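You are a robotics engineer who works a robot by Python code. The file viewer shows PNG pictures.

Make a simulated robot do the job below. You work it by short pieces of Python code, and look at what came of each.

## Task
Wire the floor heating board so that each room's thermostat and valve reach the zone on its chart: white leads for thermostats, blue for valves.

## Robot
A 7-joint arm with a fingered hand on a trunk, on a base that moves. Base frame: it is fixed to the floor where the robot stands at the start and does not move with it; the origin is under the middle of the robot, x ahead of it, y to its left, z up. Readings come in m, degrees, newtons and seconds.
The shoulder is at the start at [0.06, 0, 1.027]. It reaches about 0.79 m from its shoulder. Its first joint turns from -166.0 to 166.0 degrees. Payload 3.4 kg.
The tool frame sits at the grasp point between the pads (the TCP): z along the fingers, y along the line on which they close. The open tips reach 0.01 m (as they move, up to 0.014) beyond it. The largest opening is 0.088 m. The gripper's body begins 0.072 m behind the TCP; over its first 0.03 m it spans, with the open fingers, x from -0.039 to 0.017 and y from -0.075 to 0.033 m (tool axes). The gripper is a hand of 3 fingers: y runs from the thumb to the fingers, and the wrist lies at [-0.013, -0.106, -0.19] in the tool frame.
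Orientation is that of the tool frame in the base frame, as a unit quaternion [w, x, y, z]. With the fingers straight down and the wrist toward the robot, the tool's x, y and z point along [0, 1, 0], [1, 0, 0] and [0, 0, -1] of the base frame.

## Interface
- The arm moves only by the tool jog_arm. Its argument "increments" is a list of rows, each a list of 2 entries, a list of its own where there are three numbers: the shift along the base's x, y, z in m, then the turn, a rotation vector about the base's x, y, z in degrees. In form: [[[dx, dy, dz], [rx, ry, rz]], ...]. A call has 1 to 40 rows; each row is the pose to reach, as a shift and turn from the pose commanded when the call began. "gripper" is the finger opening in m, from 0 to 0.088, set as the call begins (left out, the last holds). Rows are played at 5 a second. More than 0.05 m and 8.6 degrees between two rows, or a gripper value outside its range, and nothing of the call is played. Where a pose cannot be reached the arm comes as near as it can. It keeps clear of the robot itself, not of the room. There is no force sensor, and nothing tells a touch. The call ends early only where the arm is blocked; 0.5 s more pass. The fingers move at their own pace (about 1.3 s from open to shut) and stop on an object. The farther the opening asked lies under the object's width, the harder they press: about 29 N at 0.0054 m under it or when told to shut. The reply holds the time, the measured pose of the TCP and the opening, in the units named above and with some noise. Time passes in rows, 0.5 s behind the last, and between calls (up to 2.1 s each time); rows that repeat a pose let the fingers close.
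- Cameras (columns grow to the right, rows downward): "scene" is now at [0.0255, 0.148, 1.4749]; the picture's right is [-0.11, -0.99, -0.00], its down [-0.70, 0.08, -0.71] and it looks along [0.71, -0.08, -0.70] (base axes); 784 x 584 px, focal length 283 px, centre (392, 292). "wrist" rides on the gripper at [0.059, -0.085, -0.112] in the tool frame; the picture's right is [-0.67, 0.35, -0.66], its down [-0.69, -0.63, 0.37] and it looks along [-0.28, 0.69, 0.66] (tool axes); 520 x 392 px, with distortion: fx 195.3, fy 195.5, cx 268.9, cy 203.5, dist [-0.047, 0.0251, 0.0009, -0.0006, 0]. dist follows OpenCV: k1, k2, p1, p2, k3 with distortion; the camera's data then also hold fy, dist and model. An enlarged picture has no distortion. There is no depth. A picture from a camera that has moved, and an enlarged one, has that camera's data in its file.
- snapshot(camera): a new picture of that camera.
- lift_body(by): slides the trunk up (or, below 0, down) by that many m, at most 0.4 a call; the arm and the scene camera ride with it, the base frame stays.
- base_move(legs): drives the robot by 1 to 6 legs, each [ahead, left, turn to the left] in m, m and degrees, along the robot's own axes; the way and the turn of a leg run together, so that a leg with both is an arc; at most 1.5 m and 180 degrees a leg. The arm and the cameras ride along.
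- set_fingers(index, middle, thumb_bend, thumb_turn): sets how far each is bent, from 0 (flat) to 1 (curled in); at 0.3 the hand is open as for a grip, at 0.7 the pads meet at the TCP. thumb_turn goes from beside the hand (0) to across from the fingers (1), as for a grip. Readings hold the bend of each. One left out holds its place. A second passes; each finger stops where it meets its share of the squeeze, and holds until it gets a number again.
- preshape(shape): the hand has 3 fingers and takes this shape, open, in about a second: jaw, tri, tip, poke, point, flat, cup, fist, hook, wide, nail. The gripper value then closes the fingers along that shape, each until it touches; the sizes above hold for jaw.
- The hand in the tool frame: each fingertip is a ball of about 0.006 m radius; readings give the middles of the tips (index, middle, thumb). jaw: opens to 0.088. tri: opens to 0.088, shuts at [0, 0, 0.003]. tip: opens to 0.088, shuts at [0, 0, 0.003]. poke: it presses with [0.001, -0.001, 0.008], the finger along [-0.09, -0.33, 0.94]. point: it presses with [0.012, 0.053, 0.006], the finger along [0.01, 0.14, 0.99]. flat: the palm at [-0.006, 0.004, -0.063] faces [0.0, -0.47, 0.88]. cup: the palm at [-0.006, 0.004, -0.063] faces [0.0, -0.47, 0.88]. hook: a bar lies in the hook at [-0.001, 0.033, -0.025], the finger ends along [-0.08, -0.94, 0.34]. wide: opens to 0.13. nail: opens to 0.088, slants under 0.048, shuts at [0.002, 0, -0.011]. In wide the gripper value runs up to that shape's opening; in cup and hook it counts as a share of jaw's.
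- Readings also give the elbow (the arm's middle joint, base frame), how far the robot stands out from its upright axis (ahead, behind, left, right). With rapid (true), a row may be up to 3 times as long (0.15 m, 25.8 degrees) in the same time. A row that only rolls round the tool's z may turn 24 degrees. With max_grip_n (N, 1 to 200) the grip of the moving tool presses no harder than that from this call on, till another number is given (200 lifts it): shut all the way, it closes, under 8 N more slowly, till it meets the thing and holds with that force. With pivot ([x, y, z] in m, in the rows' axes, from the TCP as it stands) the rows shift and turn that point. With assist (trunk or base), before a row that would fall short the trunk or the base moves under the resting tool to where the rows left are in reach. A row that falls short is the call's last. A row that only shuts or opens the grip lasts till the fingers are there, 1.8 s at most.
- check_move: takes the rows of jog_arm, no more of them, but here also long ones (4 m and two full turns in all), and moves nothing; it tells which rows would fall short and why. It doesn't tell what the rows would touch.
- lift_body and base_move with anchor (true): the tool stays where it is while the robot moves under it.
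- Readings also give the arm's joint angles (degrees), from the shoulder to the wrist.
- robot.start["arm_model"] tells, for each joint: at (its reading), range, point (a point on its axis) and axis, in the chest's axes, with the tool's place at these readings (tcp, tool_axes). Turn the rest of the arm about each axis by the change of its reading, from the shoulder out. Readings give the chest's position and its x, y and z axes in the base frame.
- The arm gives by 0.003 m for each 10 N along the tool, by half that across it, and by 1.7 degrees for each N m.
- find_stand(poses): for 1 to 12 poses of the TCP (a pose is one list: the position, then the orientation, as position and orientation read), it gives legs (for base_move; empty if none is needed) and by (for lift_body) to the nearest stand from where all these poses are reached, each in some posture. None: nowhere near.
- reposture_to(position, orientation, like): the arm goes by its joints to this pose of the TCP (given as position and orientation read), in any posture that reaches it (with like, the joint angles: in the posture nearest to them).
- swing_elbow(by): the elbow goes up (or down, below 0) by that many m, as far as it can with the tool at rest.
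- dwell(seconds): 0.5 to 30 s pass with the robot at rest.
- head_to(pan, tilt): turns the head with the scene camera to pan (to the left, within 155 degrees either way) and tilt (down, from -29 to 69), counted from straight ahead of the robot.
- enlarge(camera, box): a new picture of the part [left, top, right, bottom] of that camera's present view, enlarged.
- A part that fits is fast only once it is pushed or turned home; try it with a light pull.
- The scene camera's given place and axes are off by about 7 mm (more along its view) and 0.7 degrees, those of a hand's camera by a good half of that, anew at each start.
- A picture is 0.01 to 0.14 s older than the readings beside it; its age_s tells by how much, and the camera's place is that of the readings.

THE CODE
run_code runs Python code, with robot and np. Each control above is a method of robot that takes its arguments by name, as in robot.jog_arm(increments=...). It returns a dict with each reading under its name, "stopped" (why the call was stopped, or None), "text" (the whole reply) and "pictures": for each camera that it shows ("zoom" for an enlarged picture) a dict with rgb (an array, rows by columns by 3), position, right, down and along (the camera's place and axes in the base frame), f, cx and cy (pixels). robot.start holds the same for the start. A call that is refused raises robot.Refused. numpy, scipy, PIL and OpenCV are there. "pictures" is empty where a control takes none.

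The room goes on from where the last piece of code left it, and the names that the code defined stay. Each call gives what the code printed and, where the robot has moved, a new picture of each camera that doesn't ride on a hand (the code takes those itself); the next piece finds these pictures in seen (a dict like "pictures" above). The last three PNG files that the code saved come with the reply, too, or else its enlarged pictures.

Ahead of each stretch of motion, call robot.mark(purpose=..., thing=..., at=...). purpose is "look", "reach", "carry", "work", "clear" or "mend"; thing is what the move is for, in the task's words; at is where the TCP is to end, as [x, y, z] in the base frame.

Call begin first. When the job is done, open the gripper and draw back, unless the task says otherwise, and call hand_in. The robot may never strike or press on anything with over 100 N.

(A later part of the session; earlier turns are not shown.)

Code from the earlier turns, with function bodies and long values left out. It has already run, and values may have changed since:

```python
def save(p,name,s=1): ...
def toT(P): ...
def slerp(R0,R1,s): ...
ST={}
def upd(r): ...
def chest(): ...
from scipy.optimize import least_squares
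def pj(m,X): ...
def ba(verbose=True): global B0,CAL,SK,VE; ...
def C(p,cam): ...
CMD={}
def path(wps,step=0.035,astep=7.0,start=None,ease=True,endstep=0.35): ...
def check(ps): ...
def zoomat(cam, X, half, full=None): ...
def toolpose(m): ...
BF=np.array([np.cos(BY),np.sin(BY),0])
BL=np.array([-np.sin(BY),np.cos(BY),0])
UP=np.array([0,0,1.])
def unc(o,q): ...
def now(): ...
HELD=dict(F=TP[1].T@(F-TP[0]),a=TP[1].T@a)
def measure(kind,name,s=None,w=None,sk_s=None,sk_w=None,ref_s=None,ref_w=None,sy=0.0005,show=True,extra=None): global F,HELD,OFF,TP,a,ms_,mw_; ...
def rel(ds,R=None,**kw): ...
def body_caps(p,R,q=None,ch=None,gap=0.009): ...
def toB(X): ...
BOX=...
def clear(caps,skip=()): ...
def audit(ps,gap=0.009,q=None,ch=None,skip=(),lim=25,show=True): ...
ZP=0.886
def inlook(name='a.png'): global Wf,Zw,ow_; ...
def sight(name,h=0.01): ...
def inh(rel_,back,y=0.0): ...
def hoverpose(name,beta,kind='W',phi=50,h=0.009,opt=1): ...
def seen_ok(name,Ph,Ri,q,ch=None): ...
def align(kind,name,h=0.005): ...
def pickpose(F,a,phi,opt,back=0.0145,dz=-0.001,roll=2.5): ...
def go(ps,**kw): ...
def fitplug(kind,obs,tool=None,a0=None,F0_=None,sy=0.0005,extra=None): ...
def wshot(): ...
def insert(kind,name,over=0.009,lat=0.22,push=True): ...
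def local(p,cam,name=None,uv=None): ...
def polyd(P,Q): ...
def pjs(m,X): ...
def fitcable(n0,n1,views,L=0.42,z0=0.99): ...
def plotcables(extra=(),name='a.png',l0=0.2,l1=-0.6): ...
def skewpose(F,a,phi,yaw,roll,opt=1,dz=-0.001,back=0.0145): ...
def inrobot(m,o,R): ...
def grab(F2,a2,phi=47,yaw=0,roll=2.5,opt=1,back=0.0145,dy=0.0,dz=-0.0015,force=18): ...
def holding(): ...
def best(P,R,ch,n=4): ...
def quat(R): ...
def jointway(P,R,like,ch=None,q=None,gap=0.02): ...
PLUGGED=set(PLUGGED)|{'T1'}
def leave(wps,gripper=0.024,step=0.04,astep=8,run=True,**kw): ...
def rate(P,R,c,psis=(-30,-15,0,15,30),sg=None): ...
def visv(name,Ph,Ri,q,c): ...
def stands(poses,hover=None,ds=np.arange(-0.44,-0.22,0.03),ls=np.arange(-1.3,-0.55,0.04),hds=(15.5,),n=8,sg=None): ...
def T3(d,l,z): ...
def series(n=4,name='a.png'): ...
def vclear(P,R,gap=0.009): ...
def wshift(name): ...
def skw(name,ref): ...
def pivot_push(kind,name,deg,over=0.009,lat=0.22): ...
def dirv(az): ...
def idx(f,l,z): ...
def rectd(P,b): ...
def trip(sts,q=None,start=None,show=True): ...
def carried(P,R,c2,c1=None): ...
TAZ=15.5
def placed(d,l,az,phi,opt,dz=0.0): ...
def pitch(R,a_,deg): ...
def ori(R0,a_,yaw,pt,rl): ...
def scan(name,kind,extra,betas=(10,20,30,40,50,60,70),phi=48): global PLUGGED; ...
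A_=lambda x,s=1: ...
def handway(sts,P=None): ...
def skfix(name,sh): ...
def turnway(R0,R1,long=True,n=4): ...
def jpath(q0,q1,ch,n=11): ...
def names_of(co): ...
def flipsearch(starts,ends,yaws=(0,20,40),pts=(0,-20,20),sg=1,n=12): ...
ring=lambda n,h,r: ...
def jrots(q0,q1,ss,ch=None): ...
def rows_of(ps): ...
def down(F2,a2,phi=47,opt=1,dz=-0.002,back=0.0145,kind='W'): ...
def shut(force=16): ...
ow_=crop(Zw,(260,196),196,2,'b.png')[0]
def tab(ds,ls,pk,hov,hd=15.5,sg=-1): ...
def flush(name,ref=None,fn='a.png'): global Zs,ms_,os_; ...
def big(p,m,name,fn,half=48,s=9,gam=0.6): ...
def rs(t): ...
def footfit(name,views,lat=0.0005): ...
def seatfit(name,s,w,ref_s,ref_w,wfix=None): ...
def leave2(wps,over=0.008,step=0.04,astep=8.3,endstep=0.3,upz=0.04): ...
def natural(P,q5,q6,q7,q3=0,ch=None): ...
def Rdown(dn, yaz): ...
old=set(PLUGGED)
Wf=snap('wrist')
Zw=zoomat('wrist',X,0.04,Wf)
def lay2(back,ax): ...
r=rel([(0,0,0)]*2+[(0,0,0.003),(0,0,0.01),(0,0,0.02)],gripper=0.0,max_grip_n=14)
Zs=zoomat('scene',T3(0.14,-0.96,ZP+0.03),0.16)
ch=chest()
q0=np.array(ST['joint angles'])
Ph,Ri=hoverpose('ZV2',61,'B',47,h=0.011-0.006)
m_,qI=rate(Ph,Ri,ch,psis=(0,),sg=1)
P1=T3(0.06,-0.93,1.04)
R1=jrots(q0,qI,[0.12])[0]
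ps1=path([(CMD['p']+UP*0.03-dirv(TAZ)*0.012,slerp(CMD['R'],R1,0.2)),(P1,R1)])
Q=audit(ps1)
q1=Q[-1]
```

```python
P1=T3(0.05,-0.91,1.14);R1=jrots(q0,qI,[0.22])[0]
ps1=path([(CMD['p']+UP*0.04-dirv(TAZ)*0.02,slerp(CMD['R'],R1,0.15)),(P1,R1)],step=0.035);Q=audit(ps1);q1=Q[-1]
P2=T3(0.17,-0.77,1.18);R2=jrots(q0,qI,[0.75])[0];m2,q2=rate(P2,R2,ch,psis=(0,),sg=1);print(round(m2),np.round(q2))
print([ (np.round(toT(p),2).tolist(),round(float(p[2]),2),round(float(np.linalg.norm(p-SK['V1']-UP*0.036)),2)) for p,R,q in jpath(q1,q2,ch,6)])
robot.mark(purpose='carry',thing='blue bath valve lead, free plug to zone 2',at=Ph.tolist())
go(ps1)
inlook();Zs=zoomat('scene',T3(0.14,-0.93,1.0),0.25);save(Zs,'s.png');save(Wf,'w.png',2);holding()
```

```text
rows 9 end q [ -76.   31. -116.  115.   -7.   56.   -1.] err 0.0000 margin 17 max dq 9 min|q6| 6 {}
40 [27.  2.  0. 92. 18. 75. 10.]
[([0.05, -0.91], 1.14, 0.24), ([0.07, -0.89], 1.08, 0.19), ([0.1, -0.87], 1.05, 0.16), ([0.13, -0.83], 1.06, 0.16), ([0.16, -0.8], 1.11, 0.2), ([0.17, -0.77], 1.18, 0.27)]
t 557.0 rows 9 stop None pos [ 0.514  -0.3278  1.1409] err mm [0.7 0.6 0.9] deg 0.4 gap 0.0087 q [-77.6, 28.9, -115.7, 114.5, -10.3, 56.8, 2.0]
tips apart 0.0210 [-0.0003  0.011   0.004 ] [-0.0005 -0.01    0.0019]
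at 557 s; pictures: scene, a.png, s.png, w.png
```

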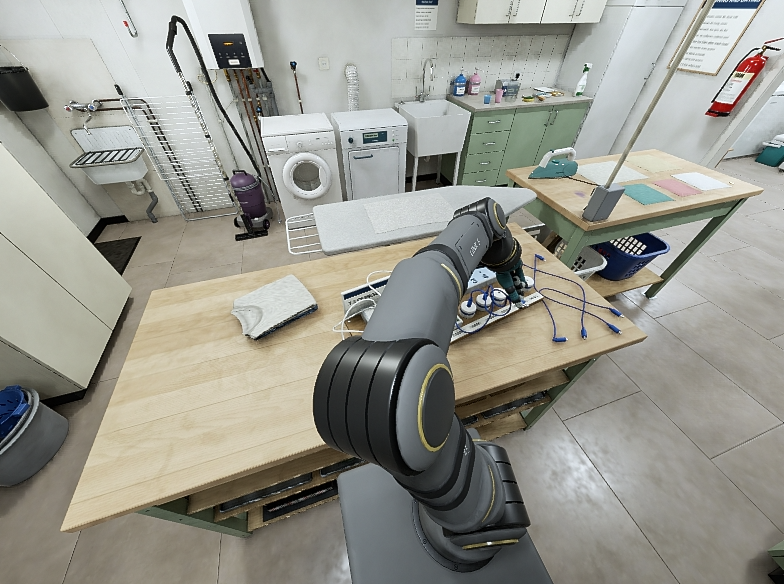

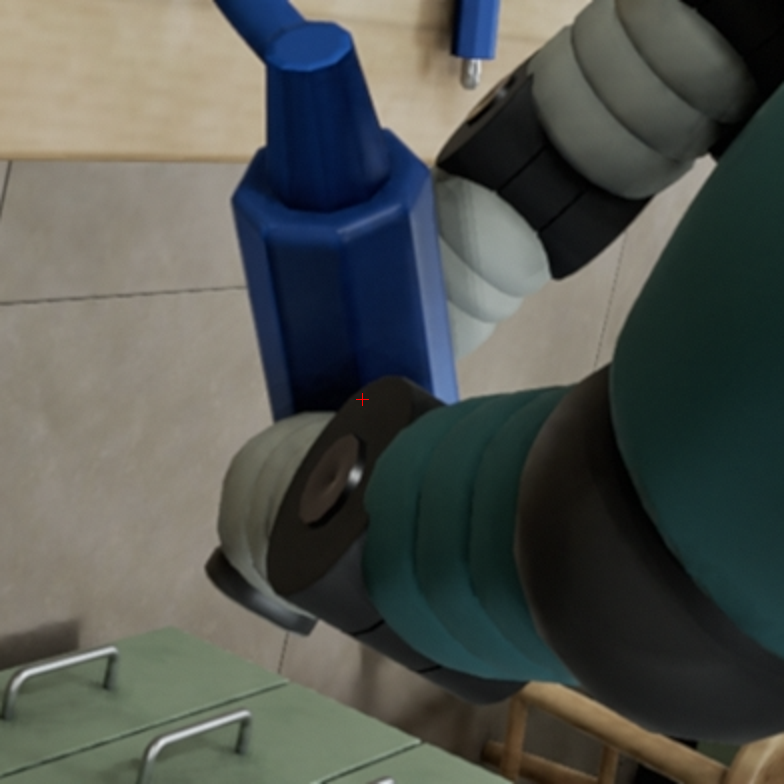

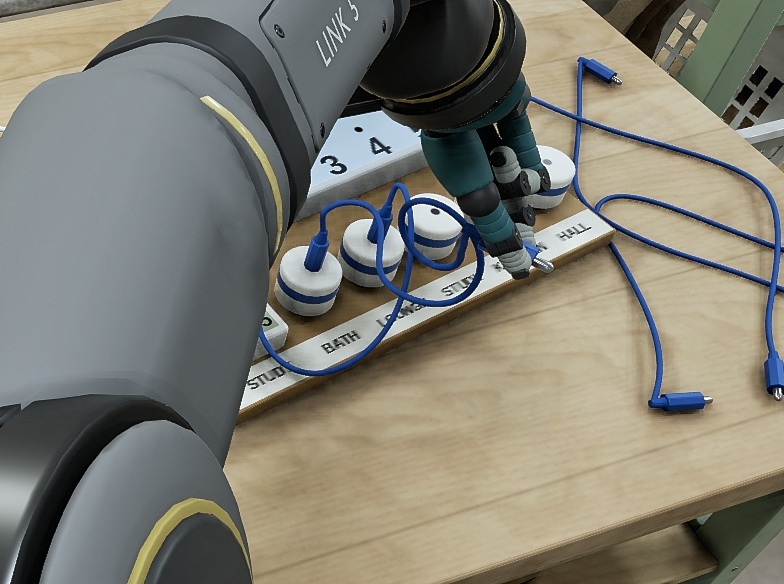

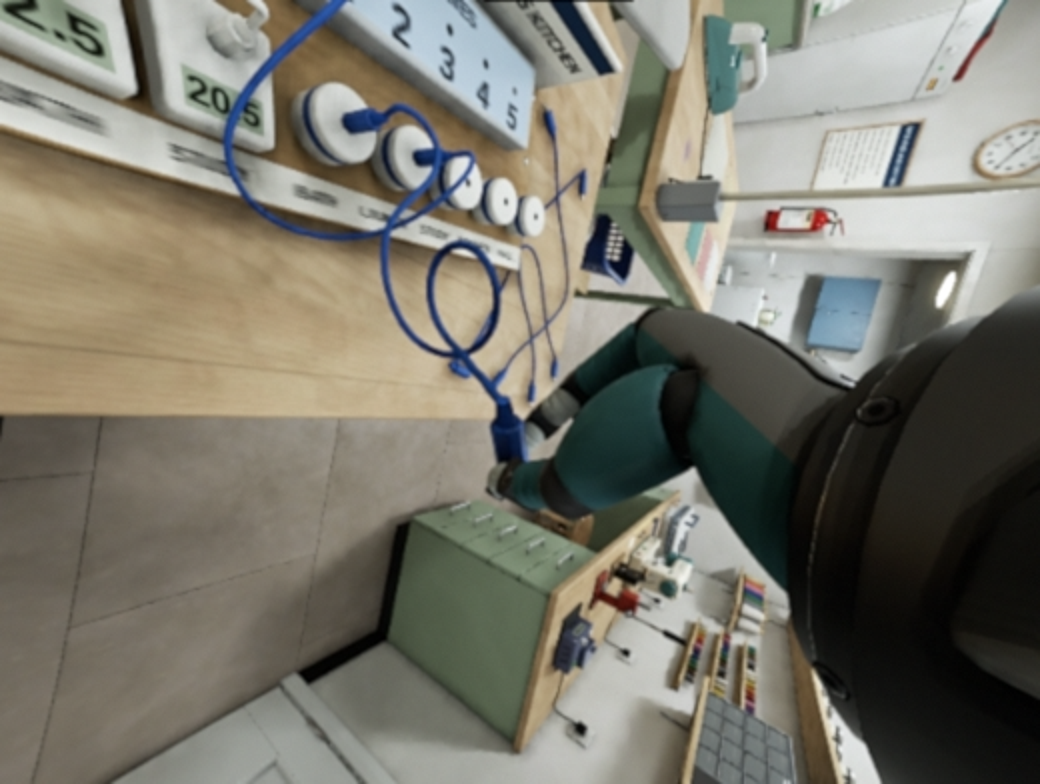

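```python
inh((310,42),(328,185));q1=np.array(ST['joint angles'])
P2=T3(0.17,-0.81,1.16);R2=jrots(q0,qI,[0.75])[0];m2,q2=rate(P2,R2,ch,psis=(0,),sg=1);print(round(m2),np.round(q2))
jp=jpath(q1,q2,ch,9)
print([ (np.round(toT(p),2).tolist(),round(float(p[2]),2),round(float(np.linalg.norm(p-SK['V1']-UP*0.036)),2)) for p,R,q in jp])
print(min(min(v[0] for v in clear(body_caps(p,R,q,ch)).values()) for p,R,q in jp))
r=upd(robot.reposture_to(position=P2.tolist(),orientation=[float(x) for x in quat(R2)],like=[float(x) for x in q2]));print(r['stopped'],r['position'],r['joint angles'])
now();inlook();Zs=zoomat('scene',T3(0.22,-0.9,1.0),0.25);save(Zs,'s.png');save(Wf,'w.png',2);holding()
```

```text
len 0.0117 phi 46.8 off 0.0006 behind back 0.0201
41 [32.  6.  0. 91. 19. 74.  3.]
[([0.05, -0.91], 1.14, 0.24), ([0.06, -0.9], 1.11, 0.21), ([0.08, -0.89], 1.08, 0.18), ([0.09, -0.88], 1.06, 0.16), ([0.11, -0.86], 1.05, 0.15), ([0.13, -0.85], 1.06, 0.15), ([0.14, -0.84], 1.08, 0.17), ([0.16, -0.82], 1.12, 0.19), ([0.17, -0.81], 1.16, 0.23)]
113.0
Traceback (most recent call last):
  File "code341", line 6, in <module>
    r=upd(robot.reposture_to(position=P2.tolist(),orientation=[float(x) for x in quat(R2)],like=[float(x) for x in q2]));print(r['stopped'],r['position'],r['joint angles'])
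          ~~~~~~~~~~~~~~~~~~^^^^^^^^^^^^^^^^^^^^^^^^^^^^^^^^^^^^^^^^^^^^^^^^^^^^^^^^^^^^^^^^^^^^^^^^^^^^^^^^^^^^^^^^^^^
Refused: it found no way there; nothing moved
at 557 s; pictures: scene
```

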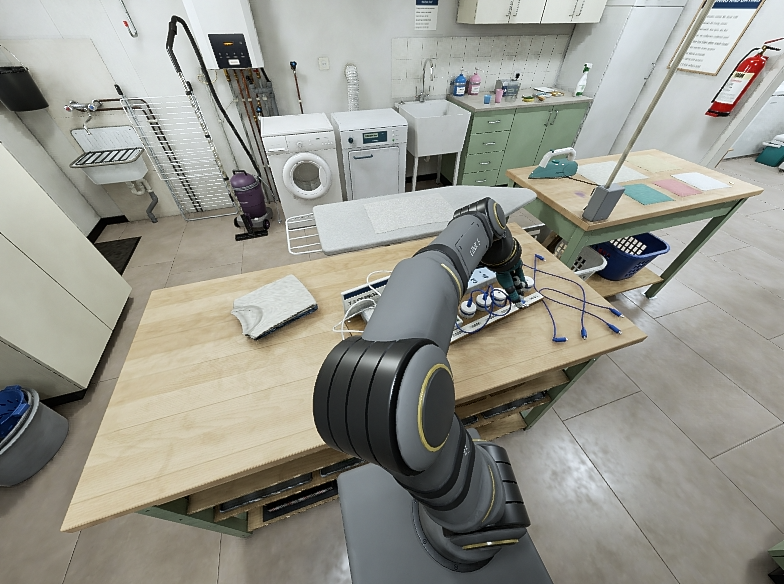

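```python
out=[]
for d in(0.1,0.17,0.24,0.3):
  for l in(-0.75,-0.82,-0.88):
    for z in(1.08,1.12,1.16):
      for s in(0.3,0.45,0.6,0.75,0.9,1.0):
        P2=T3(d,l,z);R2=jrots(q0,qI,[s])[0];m2,q2=rate(P2,R2,ch,psis=(0,),sg=1)
        if q2 is None or m2<15: continue
        jp=jpath(q1,q2,ch,11);zm=min(p[2] for p,_,_ in jp);dm=max(np.linalg.norm(p-SK['V1']-UP*0.036) for p,_,_ in jp)
        out.append((round(min(z,1.14)-zm,3),d,l,z,s,round(zm,3),round(dm,2),round(m2),np.round(q2).tolist()))
out.sort()
for o in out[:40]: print(*o)
```

```text
0.001 0.3 -0.88 1.08 0.3 1.079 0.24 25 [11.0, 56.0, 0.0, 32.0, -34.0, 90.0, 24.0]
0.003 0.3 -0.82 1.08 0.3 1.077 0.24 24 [5.0, 51.0, 0.0, 40.0, -34.0, 91.0, 31.0]
0.003 0.3 -0.75 1.08 0.3 1.077 0.24 20 [-3.0, 50.0, 0.0, 41.0, -33.0, 95.0, 37.0]
0.009 0.3 -0.82 1.08 0.45 1.071 0.24 22 [11.0, 52.0, 0.0, 34.0, -19.0, 93.0, 26.0]
0.01 0.3 -0.75 1.08 0.45 1.07 0.24 23 [3.0, 48.0, 0.0, 42.0, -18.0, 92.0, 34.0]
0.011 0.24 -0.88 1.08 0.3 1.069 0.24 37 [13.0, 34.0, 0.0, 68.0, -35.0, 78.0, 31.0]
0.011 0.24 -0.88 1.16 0.3 1.129 0.24 25 [13.0, 35.0, 0.0, 52.0, -34.0, 90.0, 22.0]
0.012 0.24 -0.82 1.08 0.3 1.068 0.24 35 [6.0, 31.0, 0.0, 72.0, -34.0, 80.0, 37.0]
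0.013 0.24 -0.75 1.08 0.3 1.067 0.24 30 [-3.0, 31.0, 0.0, 73.0, -33.0, 85.0, 44.0]
0.014 0.24 -0.88 1.16 0.45 1.126 0.24 19 [19.0, 39.0, 0.0, 41.0, -18.0, 96.0, 16.0]
0.015 0.24 -0.82 1.16 0.3 1.125 0.24 22 [6.0, 32.0, 0.0, 57.0, -34.0, 93.0, 29.0]
0.016 0.24 -0.88 1.08 0.45 1.064 0.24 35 [19.0, 36.0, 0.0, 62.0, -19.0, 80.0, 22.0]
0.016 0.24 -0.75 1.16 0.3 1.124 0.26 18 [-3.0, 31.0, 0.0, 58.0, -33.0, 97.0, 36.0]
0.019 0.24 -0.82 1.08 0.45 1.061 0.24 35 [12.0, 31.0, 0.0, 69.0, -19.0, 80.0, 29.0]
0.02 0.24 -0.88 1.12 0.3 1.1 0.24 31 [13.0, 33.0, 0.0, 62.0, -34.0, 84.0, 26.0]
0.021 0.24 -0.75 1.08 0.45 1.059 0.24 34 [4.0, 29.0, 0.0, 72.0, -19.0, 81.0, 37.0]
0.021 0.3 -0.88 1.08 0.6 1.059 0.24 17 [24.0, 60.0, 0.0, 19.0, -1.0, 95.0, 15.0]
0.022 0.24 -0.82 1.16 0.45 1.118 0.24 20 [12.0, 33.0, 0.0, 51.0, -19.0, 95.0, 24.0]
0.023 0.24 -0.82 1.12 0.3 1.097 0.24 29 [6.0, 31.0, 0.0, 66.0, -34.0, 86.0, 33.0]
0.024 0.24 -0.75 1.12 0.3 1.096 0.24 24 [-3.0, 30.0, 0.0, 66.0, -33.0, 91.0, 40.0]
0.025 0.24 -0.88 1.12 0.45 1.095 0.24 28 [19.0, 36.0, 0.0, 53.0, -18.0, 87.0, 19.0]
0.025 0.3 -0.82 1.08 0.6 1.055 0.24 30 [18.0, 46.0, 0.0, 45.0, -1.0, 85.0, 22.0]
0.026 0.17 -0.88 1.08 0.3 1.054 0.24 45 [15.0, 18.0, 0.0, 92.0, -36.0, 70.0, 33.0]
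0.027 0.24 -0.75 1.16 0.45 1.113 0.26 19 [4.0, 30.0, 0.0, 56.0, -19.0, 96.0, 33.0]
0.027 0.3 -0.75 1.08 0.6 1.053 0.24 34 [10.0, 39.0, 0.0, 55.0, -2.0, 81.0, 29.0]
0.028 0.17 -0.82 1.08 0.3 1.052 0.24 41 [6.0, 15.0, 0.0, 95.0, -35.0, 74.0, 40.0]
0.029 0.17 -0.75 1.08 0.3 1.051 0.24 36 [-3.0, 15.0, 0.0, 96.0, -34.0, 79.0, 48.0]
0.029 0.24 -0.88 1.08 0.6 1.051 0.24 38 [27.0, 34.0, 0.0, 63.0, -1.0, 77.0, 13.0]
0.03 0.17 -0.88 1.08 0.45 1.05 0.24 43 [22.0, 19.0, 0.0, 86.0, -19.0, 72.0, 21.0]
0.031 0.24 -0.82 1.12 0.45 1.089 0.24 28 [12.0, 31.0, 0.0, 61.0, -19.0, 87.0, 27.0]
0.032 0.24 -0.88 1.16 0.6 1.108 0.24 21 [27.0, 38.0, 0.0, 42.0, -1.0, 94.0, 12.0]
0.032 0.3 -0.82 1.12 0.6 1.088 0.24 20 [18.0, 50.0, 0.0, 30.0, -1.0, 95.0, 21.0]
0.033 0.17 -0.82 1.08 0.45 1.047 0.24 42 [14.0, 15.0, 0.0, 92.0, -19.0, 73.0, 29.0]
0.033 0.24 -0.82 1.08 0.6 1.047 0.24 41 [20.0, 28.0, 0.0, 73.0, -1.0, 74.0, 19.0]
0.034 0.24 -0.75 1.12 0.45 1.086 0.24 27 [4.0, 29.0, 0.0, 65.0, -18.0, 88.0, 35.0]
0.036 0.17 -0.75 1.08 0.45 1.044 0.24 40 [4.0, 13.0, 0.0, 95.0, -19.0, 75.0, 39.0]
0.037 0.24 -0.75 1.08 0.6 1.043 0.24 43 [11.0, 23.0, 0.0, 79.0, -2.0, 72.0, 28.0]
0.037 0.3 -0.75 1.12 0.6 1.083 0.25 26 [10.0, 41.0, 0.0, 45.0, -2.0, 89.0, 29.0]
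0.04 0.17 -0.88 1.08 0.6 1.04 0.24 45 [31.0, 19.0, 0.0, 86.0, -0.0, 70.0, 8.0]
0.041 0.24 -0.88 1.12 0.6 1.079 0.24 30 [27.0, 35.0, 0.0, 55.0, -1.0, 85.0, 13.0]
at 557 s; pictures: none, as the robot has not moved
```

```python
P2=T3(0.235,-0.82,1.15);R2=jrots(q0,qI,[0.45])[0];m2,q2=rate(P2,R2,ch,psis=(0,),sg=1);print(round(m2),np.round(q2))
def rest(P2,R2):
    Rs=jrots(q2,qI,[0.45,0.85])
    return path([(T3(0.25,-0.87,1.11),Rs[0]),(Ph+UP*0.055-0.012*BF,Rs[1]),(Ph+UP*0.015,Ri),(Ph,Ri)],start=(P2,R2),step=0.03)
Q=audit(rest(P2,R2),q=q2);seen_ok('ZV2',Ph,Ri,Q[-1])
r=upd(robot.reposture_to(position=P2.tolist(),orientation=[float(x) for x in quat(R2)],like=[float(x) for x in q2]));print(r['stopped'],r['position'],r['joint angles'])
now();inlook();Zs=zoomat('scene',T3(0.22,-0.9,1.0),0.25);save(Zs,'s.png');save(Wf,'w.png',2);holding()
```

```text
23 [ 12.  31.   0.  57. -19.  92.  25.]
rows 15 end q [ 58.  68.  28.  50.  37.  53. -35.] err 0.0002 margin 16 max dq 18 min|q6| 53 {'ctl': (23.9, 'tip', 14), 'sign': (20.7, 'finger', 13)}
vis [(np.float64(10.8), 'tip'), (np.float64(3.6), 'tip'), (np.float64(18.9), 'finger')]
None [0.6682, -0.1912, 1.1499] [9.8, 31.3, -4.1, 55.8, -16.4, 91.8, 24.0]
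tips apart 0.0195 [0.0002 0.0093 0.0025] [-0.0011 -0.0102  0.0026]
at 560 s; pictures: scene, a.png, s.png, w.png
```

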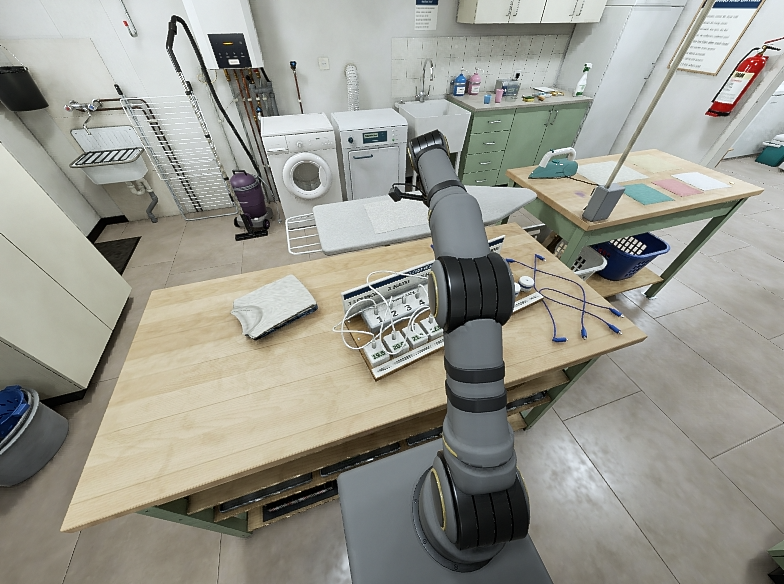

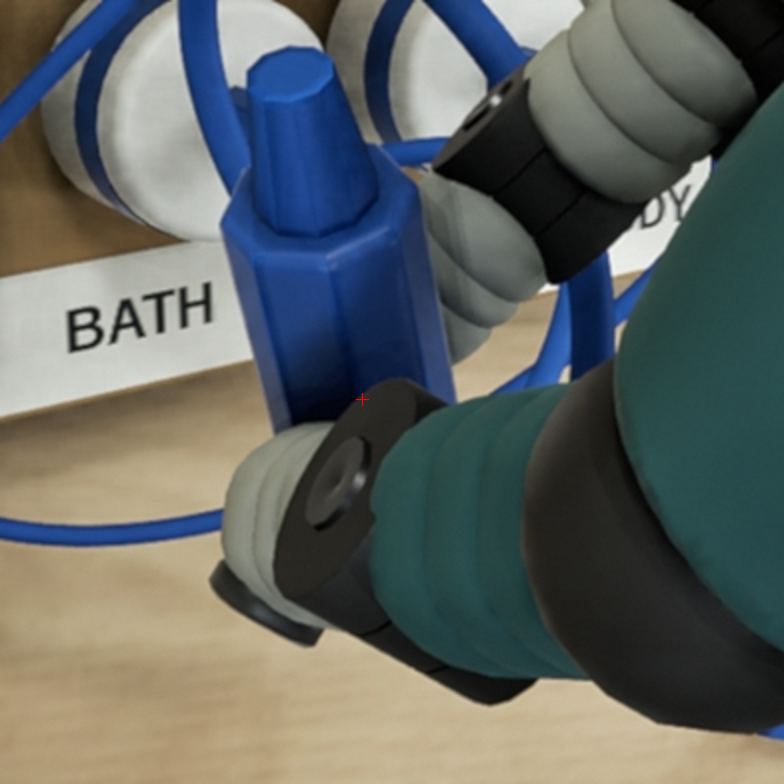

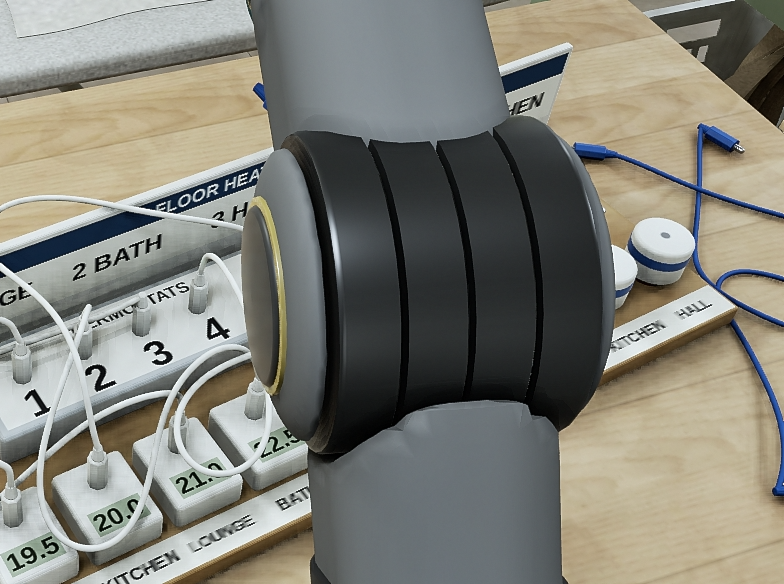

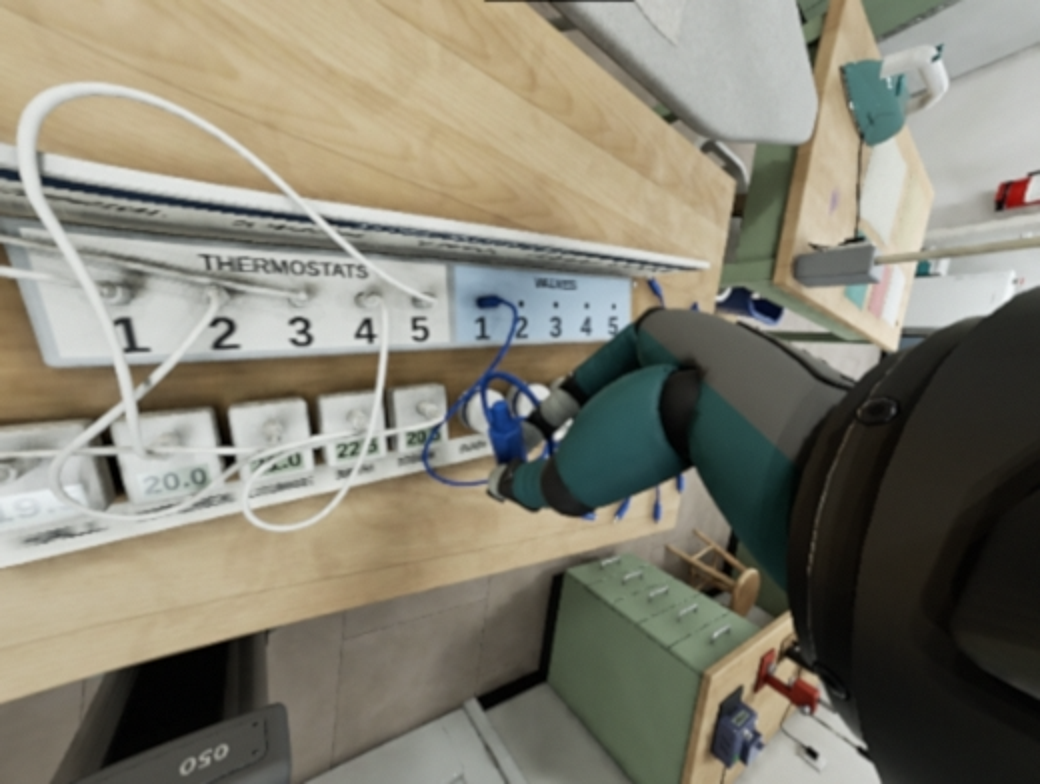

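```python
inh((290,73),(318,205))
def inh2(rel_,back):
    # in-hand plug axis from known lengths: rel and back on their rays, 10 mm apart, axis through the pinch centre
    ft=np.array(ST['fingertips']);G=(ft[0]+ft[2])/2
    m=C(Zw,'wrist');p,R=toolpose(Zw)
    def res(x):
        a_=np.array([-np.sin(x[0])*np.cos(x[1]),np.sin(x[1]),np.cos(x[0])*np.cos(x[1])]);e=np.cross(a_,[0,1,0]);e/=np.linalg.norm(e)
        F_=G+a_*x[2]+e*x[3]+np.array([0,x[4],0]);out=[x[3]/0.001,x[4]/0.0006]
        for s,q in((-0.036,rel_),(-0.026,back)):
            X=p+R@(F_+s*a_);out+=list((pj(m,X)-unc(ow_,q))*((X-m['position'])@m['along'])/m['f']/0.00015)
        return out
    f=least_squares(res,[0.8,0,0.012,0,0],x_scale=[.03,.03,1e-3,1e-3,1e-3]);print('phi %.1f yaw %.1f pinch behind face %.4f off %.4f y %.4f'%(np.degrees(f.x[0]),np.degrees(f.x[1]),*f.x[2:]),np.round(f.fun,1));return f.x
inh2((290,73),(318,205))
q2=np.array(ST['joint angles']);P2,R2=CMD['p'],CMD['R']
Rs=jrots(q2,qI,[0.45,0.85])
for W in ([(T3(0.25,-0.87,1.11),Rs[0]),(Ph+UP*0.055-0.012*BF,Rs[1])],[(T3(0.23,-0.86,1.10),Rs[0]),(Ph+UP*0.05-0.025*BF,Rs[1])]):
    ps=path(W+[(Ph+UP*0.015-0.003*BF,Ri),(Ph,Ri)],step=0.03);Q=audit(ps);print(np.round(Q[::2]));print(check(ps))
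```

```text
len 0.0109 phi 50.7 off 0.0002 behind back 0.0182
phi 55.5 yaw -7.1 pinch behind face 0.0089 off -0.0005 y -0.0001 [-0.5 -0.2 -0.2  0.   0.3 -0.1]
rows 15 end q [ 57.  68.  25.  51.  40.  54. -36.] err 0.0003 margin 15 max dq 18 min|q6| 54 {'ctl': (23.9, 'tip', 14), 'sign': (20.7, 'finger', 14)}
[[ 12.  30.  -4.  58. -13.  89.  21.]
 [ 20.  30.  -1.  59.  -2.  86.  12.]
 [ 29.  35.   3.  56.   9.  85.   0.]
 [ 38.  42.   7.  51.  18.  84.  -9.]
 [ 44.  53.  11.  41.  24.  80. -14.]
 [ 45.  73.  15.  16.  28.  83. -15.]
 [ 54.  66.  22.  45.  36.  61. -30.]
 [ 57.  68.  25.  51.  40.  54. -36.]]
every row is in reach
fingertips at the last pose, as now bent (base frame): [[0.81, -0.297, 0.959], [0.796, -0.339, 0.99], [0.79, -0.297, 0.958]]
rows 15 end q [ 55.  67.  22.  51.  43.  55. -38.] err 0.0000 margin 25 max dq 11 min|q6| 55 {'ctl': (23.9, 'tip', 14), 'sign': (20.7, 'finger', 14)}
[[ 12.  30.  -4.  59. -13.  89.  21.]
 [ 20.  28.  -1.  63.  -2.  84.  12.]
 [ 30.  30.   2.  64.  10.  81.  -1.]
 [ 39.  35.   6.  66.  21.  77. -13.]
 [ 46.  45.   9.  57.  28.  74. -19.]
 [ 49.  61.  13.  39.  32.  75. -22.]
 [ 53.  65.  19.  46.  40.  62. -31.]
 [ 55.  67.  22.  51.  43.  55. -38.]]
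every row is in reach
fingertips at the last pose, as now bent (base frame): [[0.81, -0.297, 0.959], [0.796, -0.339, 0.99], [0.79, -0.297, 0.958]]
at 560 s; pictures: scene
```

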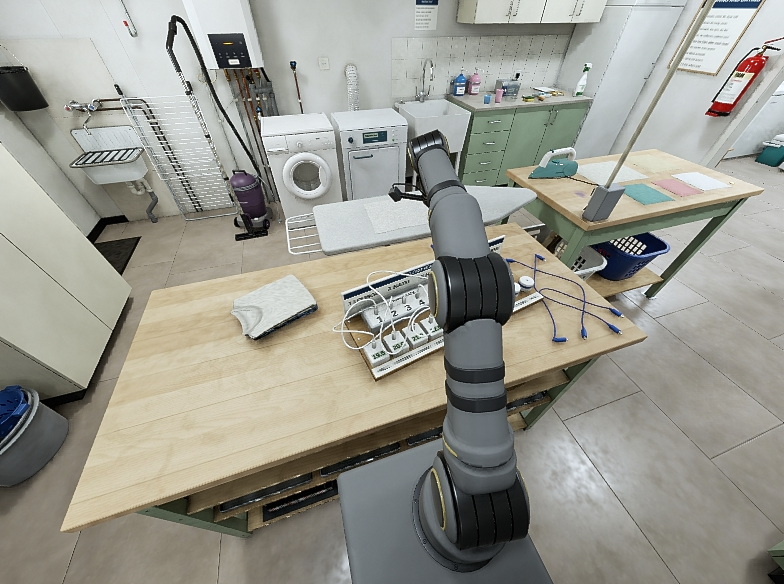

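```python
for phi in (52,56,60):
  for b in(60,65,70):
    Ph,Ri=hoverpose('ZV2',b,'B',phi);P_=Ph-UP*(0.009+0.0095+0.0063+0.002)
    c=clear(body_caps(P_,Ri,gap=0.009),skip=('ZV2',));c2_=clear(body_caps(P_+UP*0.002,Ri,gap=0.022),skip=('ZV2',))
    print(phi,b,{k:(min(v[0],c2_[k][0]),v[1]) for k,v in c.items() if min(v[0],c2_[k][0])<20},[round(rate(P,Ri,ch,sg=1)[0]) for P in(Ph,P_,Ph+UP*0.05)])
Ph,Ri=hoverpose('ZV2',63,'B',54,h=0.012-0.006)
m_,qI=rate(Ph,Ri,ch,psis=(0,),sg=1);Rs=jrots(q2,qI,[0.45,0.85])
ps=path([(T3(0.23,-0.85,1.10),Rs[0]),(Ph+UP*0.05-0.025*BF+0.01*BL,Rs[1]),(Ph+UP*0.015-0.003*BF,Ri),(Ph,Ri)],step=0.03);Q=audit(ps);seen_ok('ZV2',Ph,Ri,Q[-1])
for i,(p,R) in enumerate(ps): print(i,np.round(toB(p[None])[0],3),clear(body_caps(p,R))['plugZV1'])
```

```text
52 60 {'ctl': (1.0, 'tip'), 'sign': (19.5, 'finger'), 'plugV2': (15.6, 'flange')} [47, 46, 48]
52 65 {'ctl': (1.0, 'tip'), 'sign': (16.4, 'finger')} [34, 31, 35]
52 70 {'ctl': (1.0, 'tip'), 'sign': (13.6, 'finger')} [-99, -99, -99]
56 60 {'ctl': (0.2, 'mid'), 'valves': (17.5, 'flange'), 'plugV2': (15.1, 'flange')} [44, 42, 46]
56 65 {'ctl': (0.2, 'mid'), 'sign': (17.1, 'finger'), 'valves': (17.5, 'flange')} [28, 23, 31]
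56 70 {'ctl': (0.2, 'mid'), 'sign': (14.1, 'finger'), 'valves': (17.9, 'flange')} [-99, -99, -99]
60 60 {'ctl': (-1.8, 'mid'), 'valves': (10.1, 'flange'), 'plugV2': (15.4, 'flange')} [41, 38, 44]
60 65 {'ctl': (-1.8, 'mid'), 'sign': (17.6, 'finger'), 'valves': (10.1, 'flange')} [19, -99, 26]
60 70 {'ctl': (-1.8, 'mid'), 'sign': (14.6, 'finger'), 'valves': (10.4, 'flange')} [-99, -99, -99]
rows 16 end q [ 55.  75.  24.  40.  44.  63. -35.] err 0.0000 margin 24 max dq 12 min|q6| 63 {'ctl': (24.8, 'tip', 15), 'sign': (20.9, 'finger', 15)}
vis [(np.float64(11.7), 'tip'), (np.float64(4.5), 'tip'), (np.float64(19.6), 'finger')]
0 [-0.073 -0.141  1.147] (198.6, 'finger')
1 [-0.074 -0.143  1.142] (193.0, 'mid')
2 [-0.075 -0.146  1.134] (183.2, 'mid')
3 [-0.077 -0.151  1.126] (172.1, 'mid')
4 [-0.079 -0.158  1.116] (160.2, 'mid')
5 [-0.082 -0.164  1.106] (147.7, 'mid')
6 [-0.083 -0.174  1.094] (134.5, 'mid')
7 [-0.078 -0.195  1.079] (115.5, 'mid')
8 [-0.069 -0.218  1.065] (98.5, 'mid')
9 [-0.059 -0.24   1.051] (85.8, 'mid')
10 [-0.047 -0.261  1.037] (69.4, 'tip')
11 [-0.033 -0.279  1.02 ] (56.5, 'tip')
12 [-0.02  -0.288  1.003] (46.4, 'tip')
13 [-0.009 -0.293  0.989] (38.7, 'tip')
14 [-0.003 -0.295  0.974] (32.5, 'tip')
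15 [-0.001 -0.295  0.961] (30.2, 'tip')
at 560 s; pictures: none, as the robot has not moved
```

```python
Ph,Ri=hoverpose('ZV2',61,'B',53,h=0.013-0.006)
m_,qI=rate(Ph,Ri,ch,psis=(0,),sg=1);Rs=jrots(q2,qI,[0.45,0.85])
ps=path([(T3(0.23,-0.85,1.10),Rs[0]),(Ph+UP*0.05-0.025*BF+0.01*BL,Rs[1]),(Ph+UP*0.015-0.003*BF,Ri),(Ph,Ri)],step=0.03);Q=audit(ps)
go(ps);holding();sight('ZV2')
```

```text
rows 16 end q [ 56.  71.  23.  46.  46.  59. -36.] err 0.0000 margin 24 max dq 10 min|q6| 59 {'sign': (21.9, 'finger', 15)}
t 563.9 rows 16 stop None pos [ 0.8015 -0.3008  0.961 ] err mm [ 1.5 -0.5 -1.2] deg 0.4 gap 0.0054 q [55.8, 71.2, 23.9, 46.2, 44.8, 58.2, -36.1]
tips apart 0.0201 [0.0009 0.0099 0.0041] [-0.0011 -0.0102  0.0026]
at 564 s; pictures: scene, a.png, b.png, c.png
```

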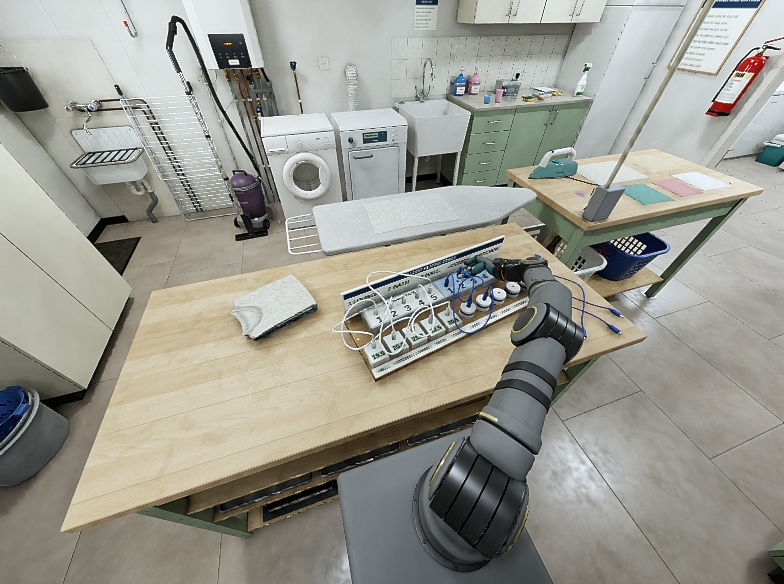

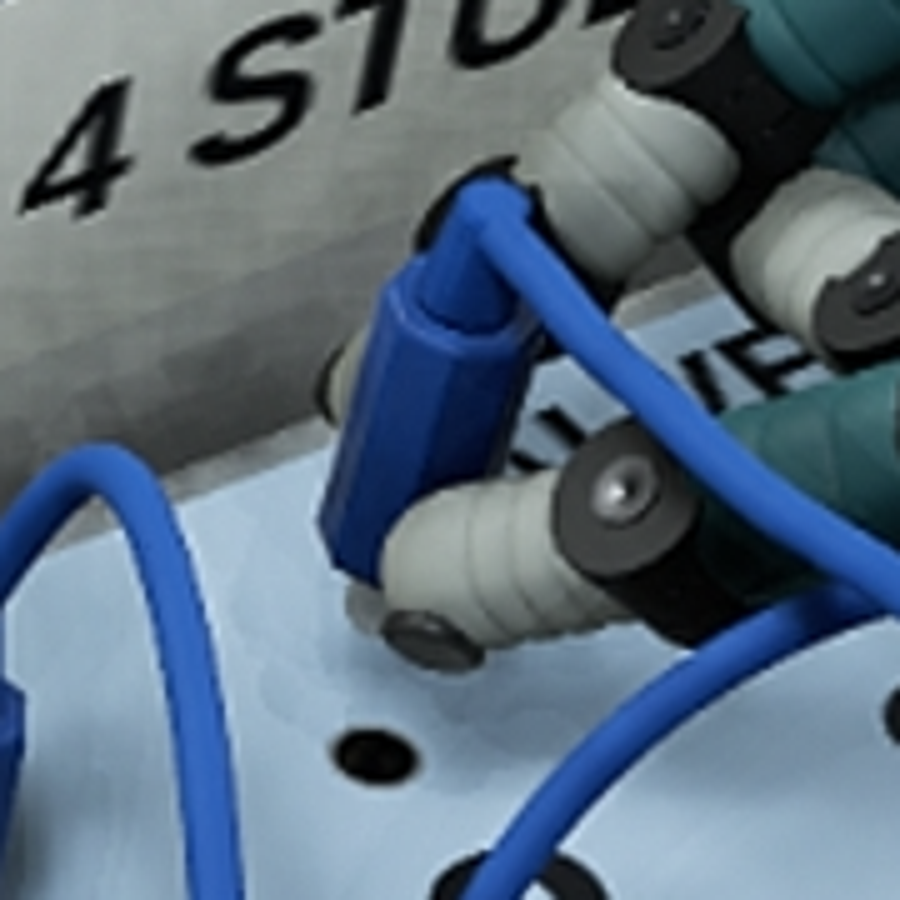

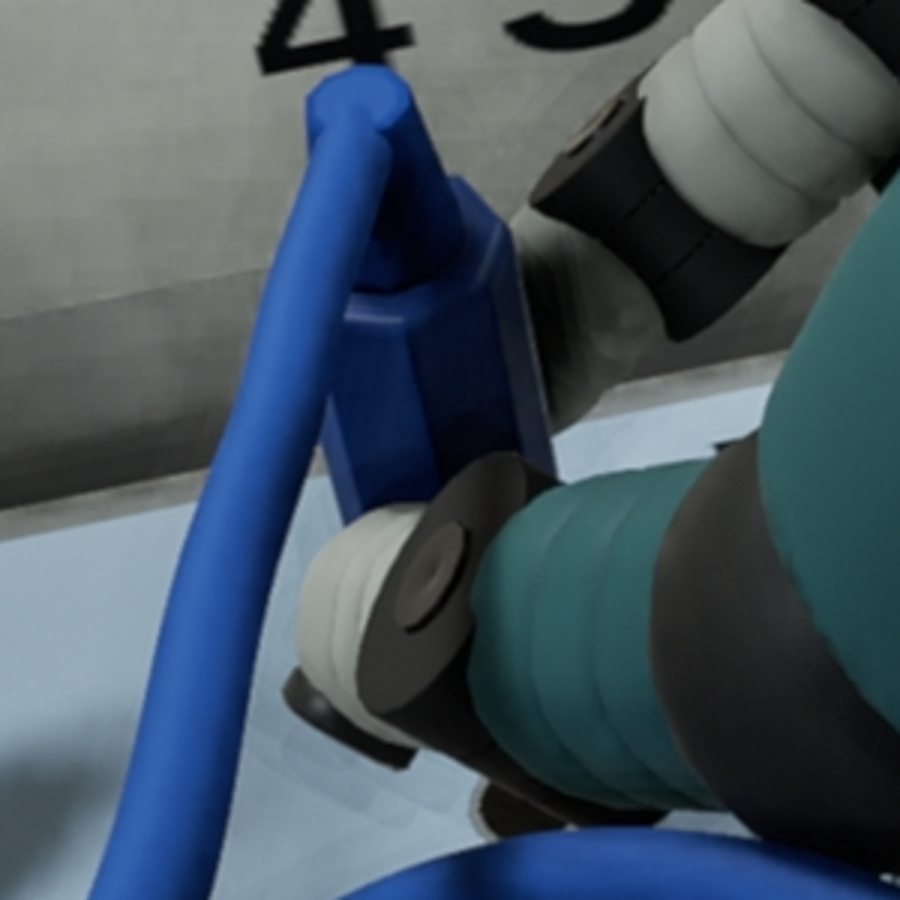

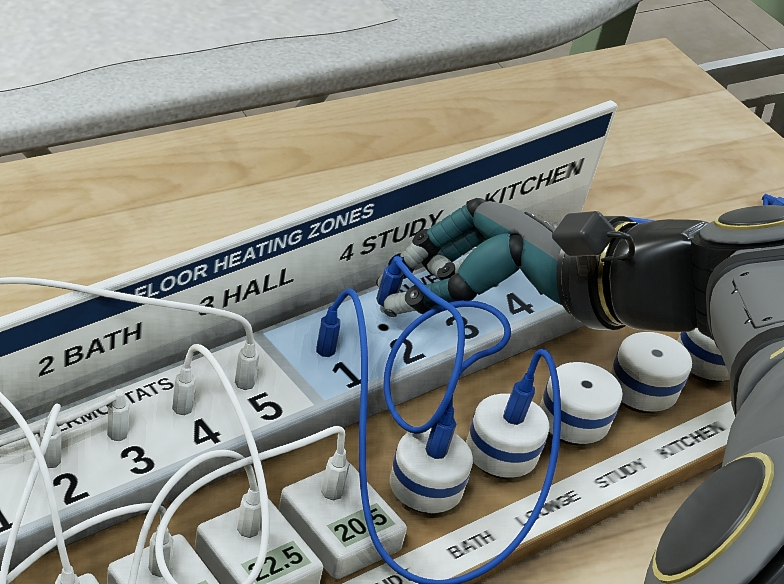

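```python
print(skfix('ZV2',(0,0)))
measure('B','ZV2',s=dict(tip=(382,601),rel=(492,200),back=(467,305)),w=dict(rel=(358,105),back=(402,250)),sk_w=(524,808),sk_s=(376,757),sy=0.0012)
print(HELD)
```

```text
(np.float64(543.2903203832689), np.float64(803.2959729579666))
scene socket shift mm [-0.5979 -0.1464]
wrist socket shift mm [-1.2356  0.3013]
res [ 0.4  0.3  0.1  0.1 -0.3 -2.   1.2  1.4 -1.6 -0.2  1.4  0.4  0.1] sd mm [0.35 0.18 0.26]
axis in tool [-0.7798  0.0173  0.6258] phi 51.3 pinch behind face 0.0095 outward 0.0016
pin end - socket mm [ 3.236   1.2597 11.0275] axis [ 0.0186  0.0253 -0.9995]
{'F': array([-0.0065,  0.0021,  0.0105]), 'a': array([-0.7798,  0.0173,  0.6258])}
at 564 s; pictures: c.png
```

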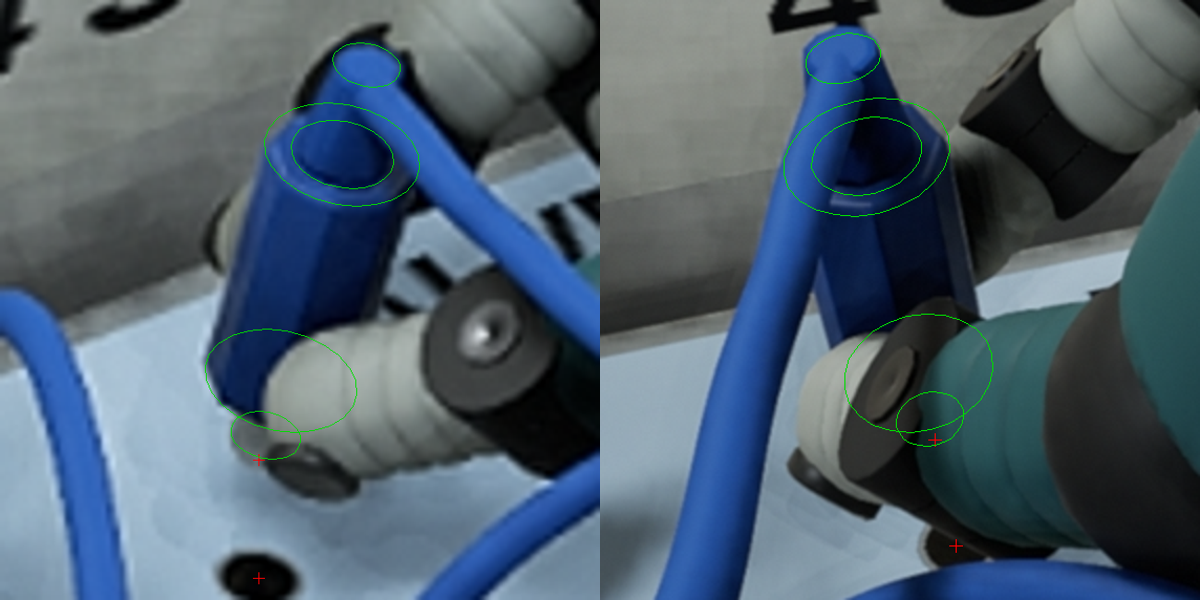

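```python
robot.mark(purpose='work',thing='blue bath valve lead into zone 2 valve socket',at=(CMD['p']-UP*0.021).tolist())
align('B','ZV2',0.004);print(skfix('ZV2',(-1.24,0.3)))
```

```text
t 565.5 rows 2 stop None pos [ 0.7964 -0.3005  0.9565] err mm [-0.8  0.5  1.1] deg 0.3 gap 0.0053 q [55.8, 70.1, 23.2, 48.2, 44.2, 57.1, -36.3]
(np.float64(499.23300171466076), np.float64(750.839366648276))
at 566 s; pictures: scene, a.png, b.png
```

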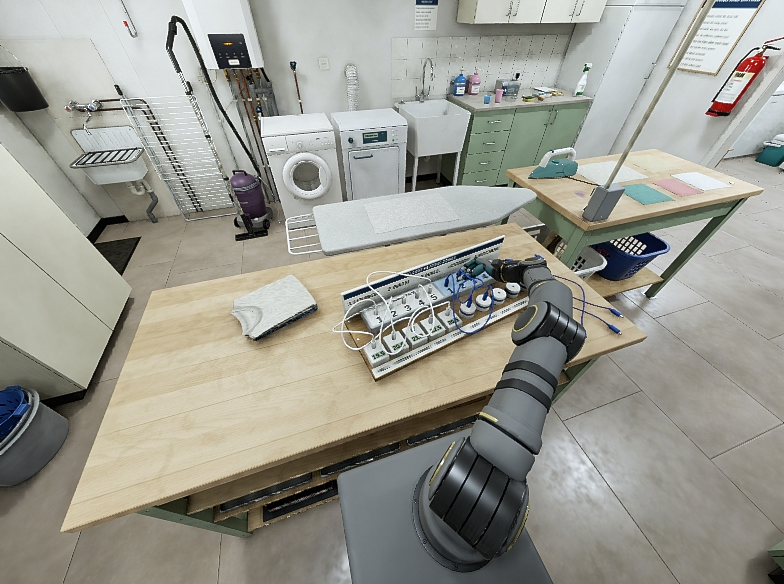

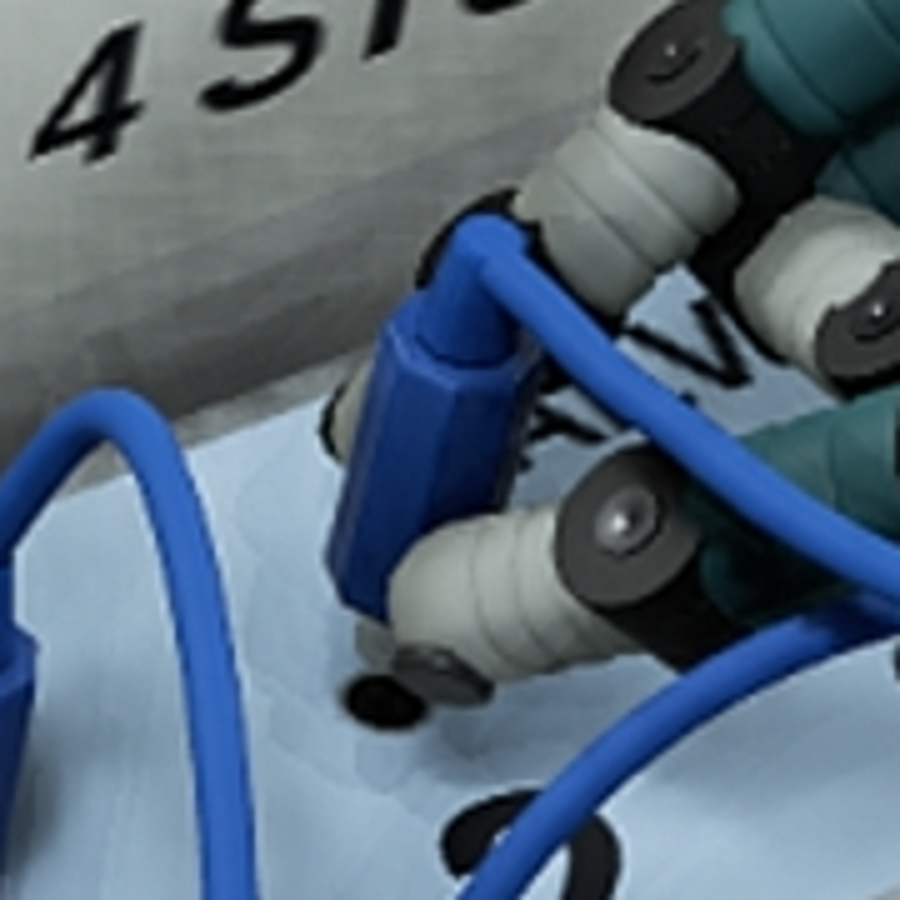

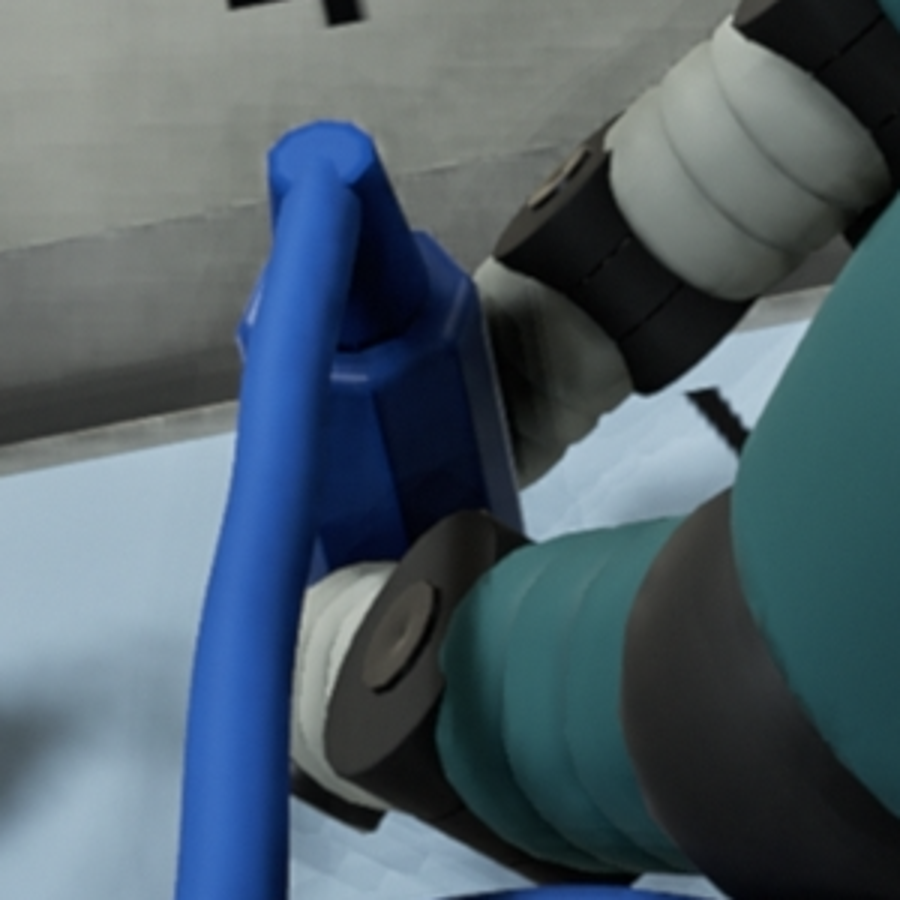

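```python
measure('B','ZV2',s=dict(tip=(390,634),rel=(490,236),back=(466,340)),w=dict(rel=(321,160),back=(358,304)),sk_w=skfix('ZV2',(-1.24,0.3)),sk_s=(386,702),sy=0.0012)
print(HELD)
```

```text
scene socket shift mm [-0.5979 -0.1464]
wrist socket shift mm [-1.24  0.3 ]
res [ 0.1  0.4  0.1  1.   0.1 -1.2  0.1  0.5 -0.3 -0.7  0.8  0.4  0.3] sd mm [0.35 0.18 0.27]
axis in tool [-0.7757  0.0394  0.6299] phi 51.0 pinch behind face 0.0083 outward 0.0015
pin end - socket mm [-1.1198  1.3669  5.4735] axis [ 0.0254  0.0079 -0.9996]
{'F': array([-0.0056,  0.0017,  0.0097]), 'a': array([-0.7757,  0.0394,  0.6299])}
at 566 s; pictures: c.png
```

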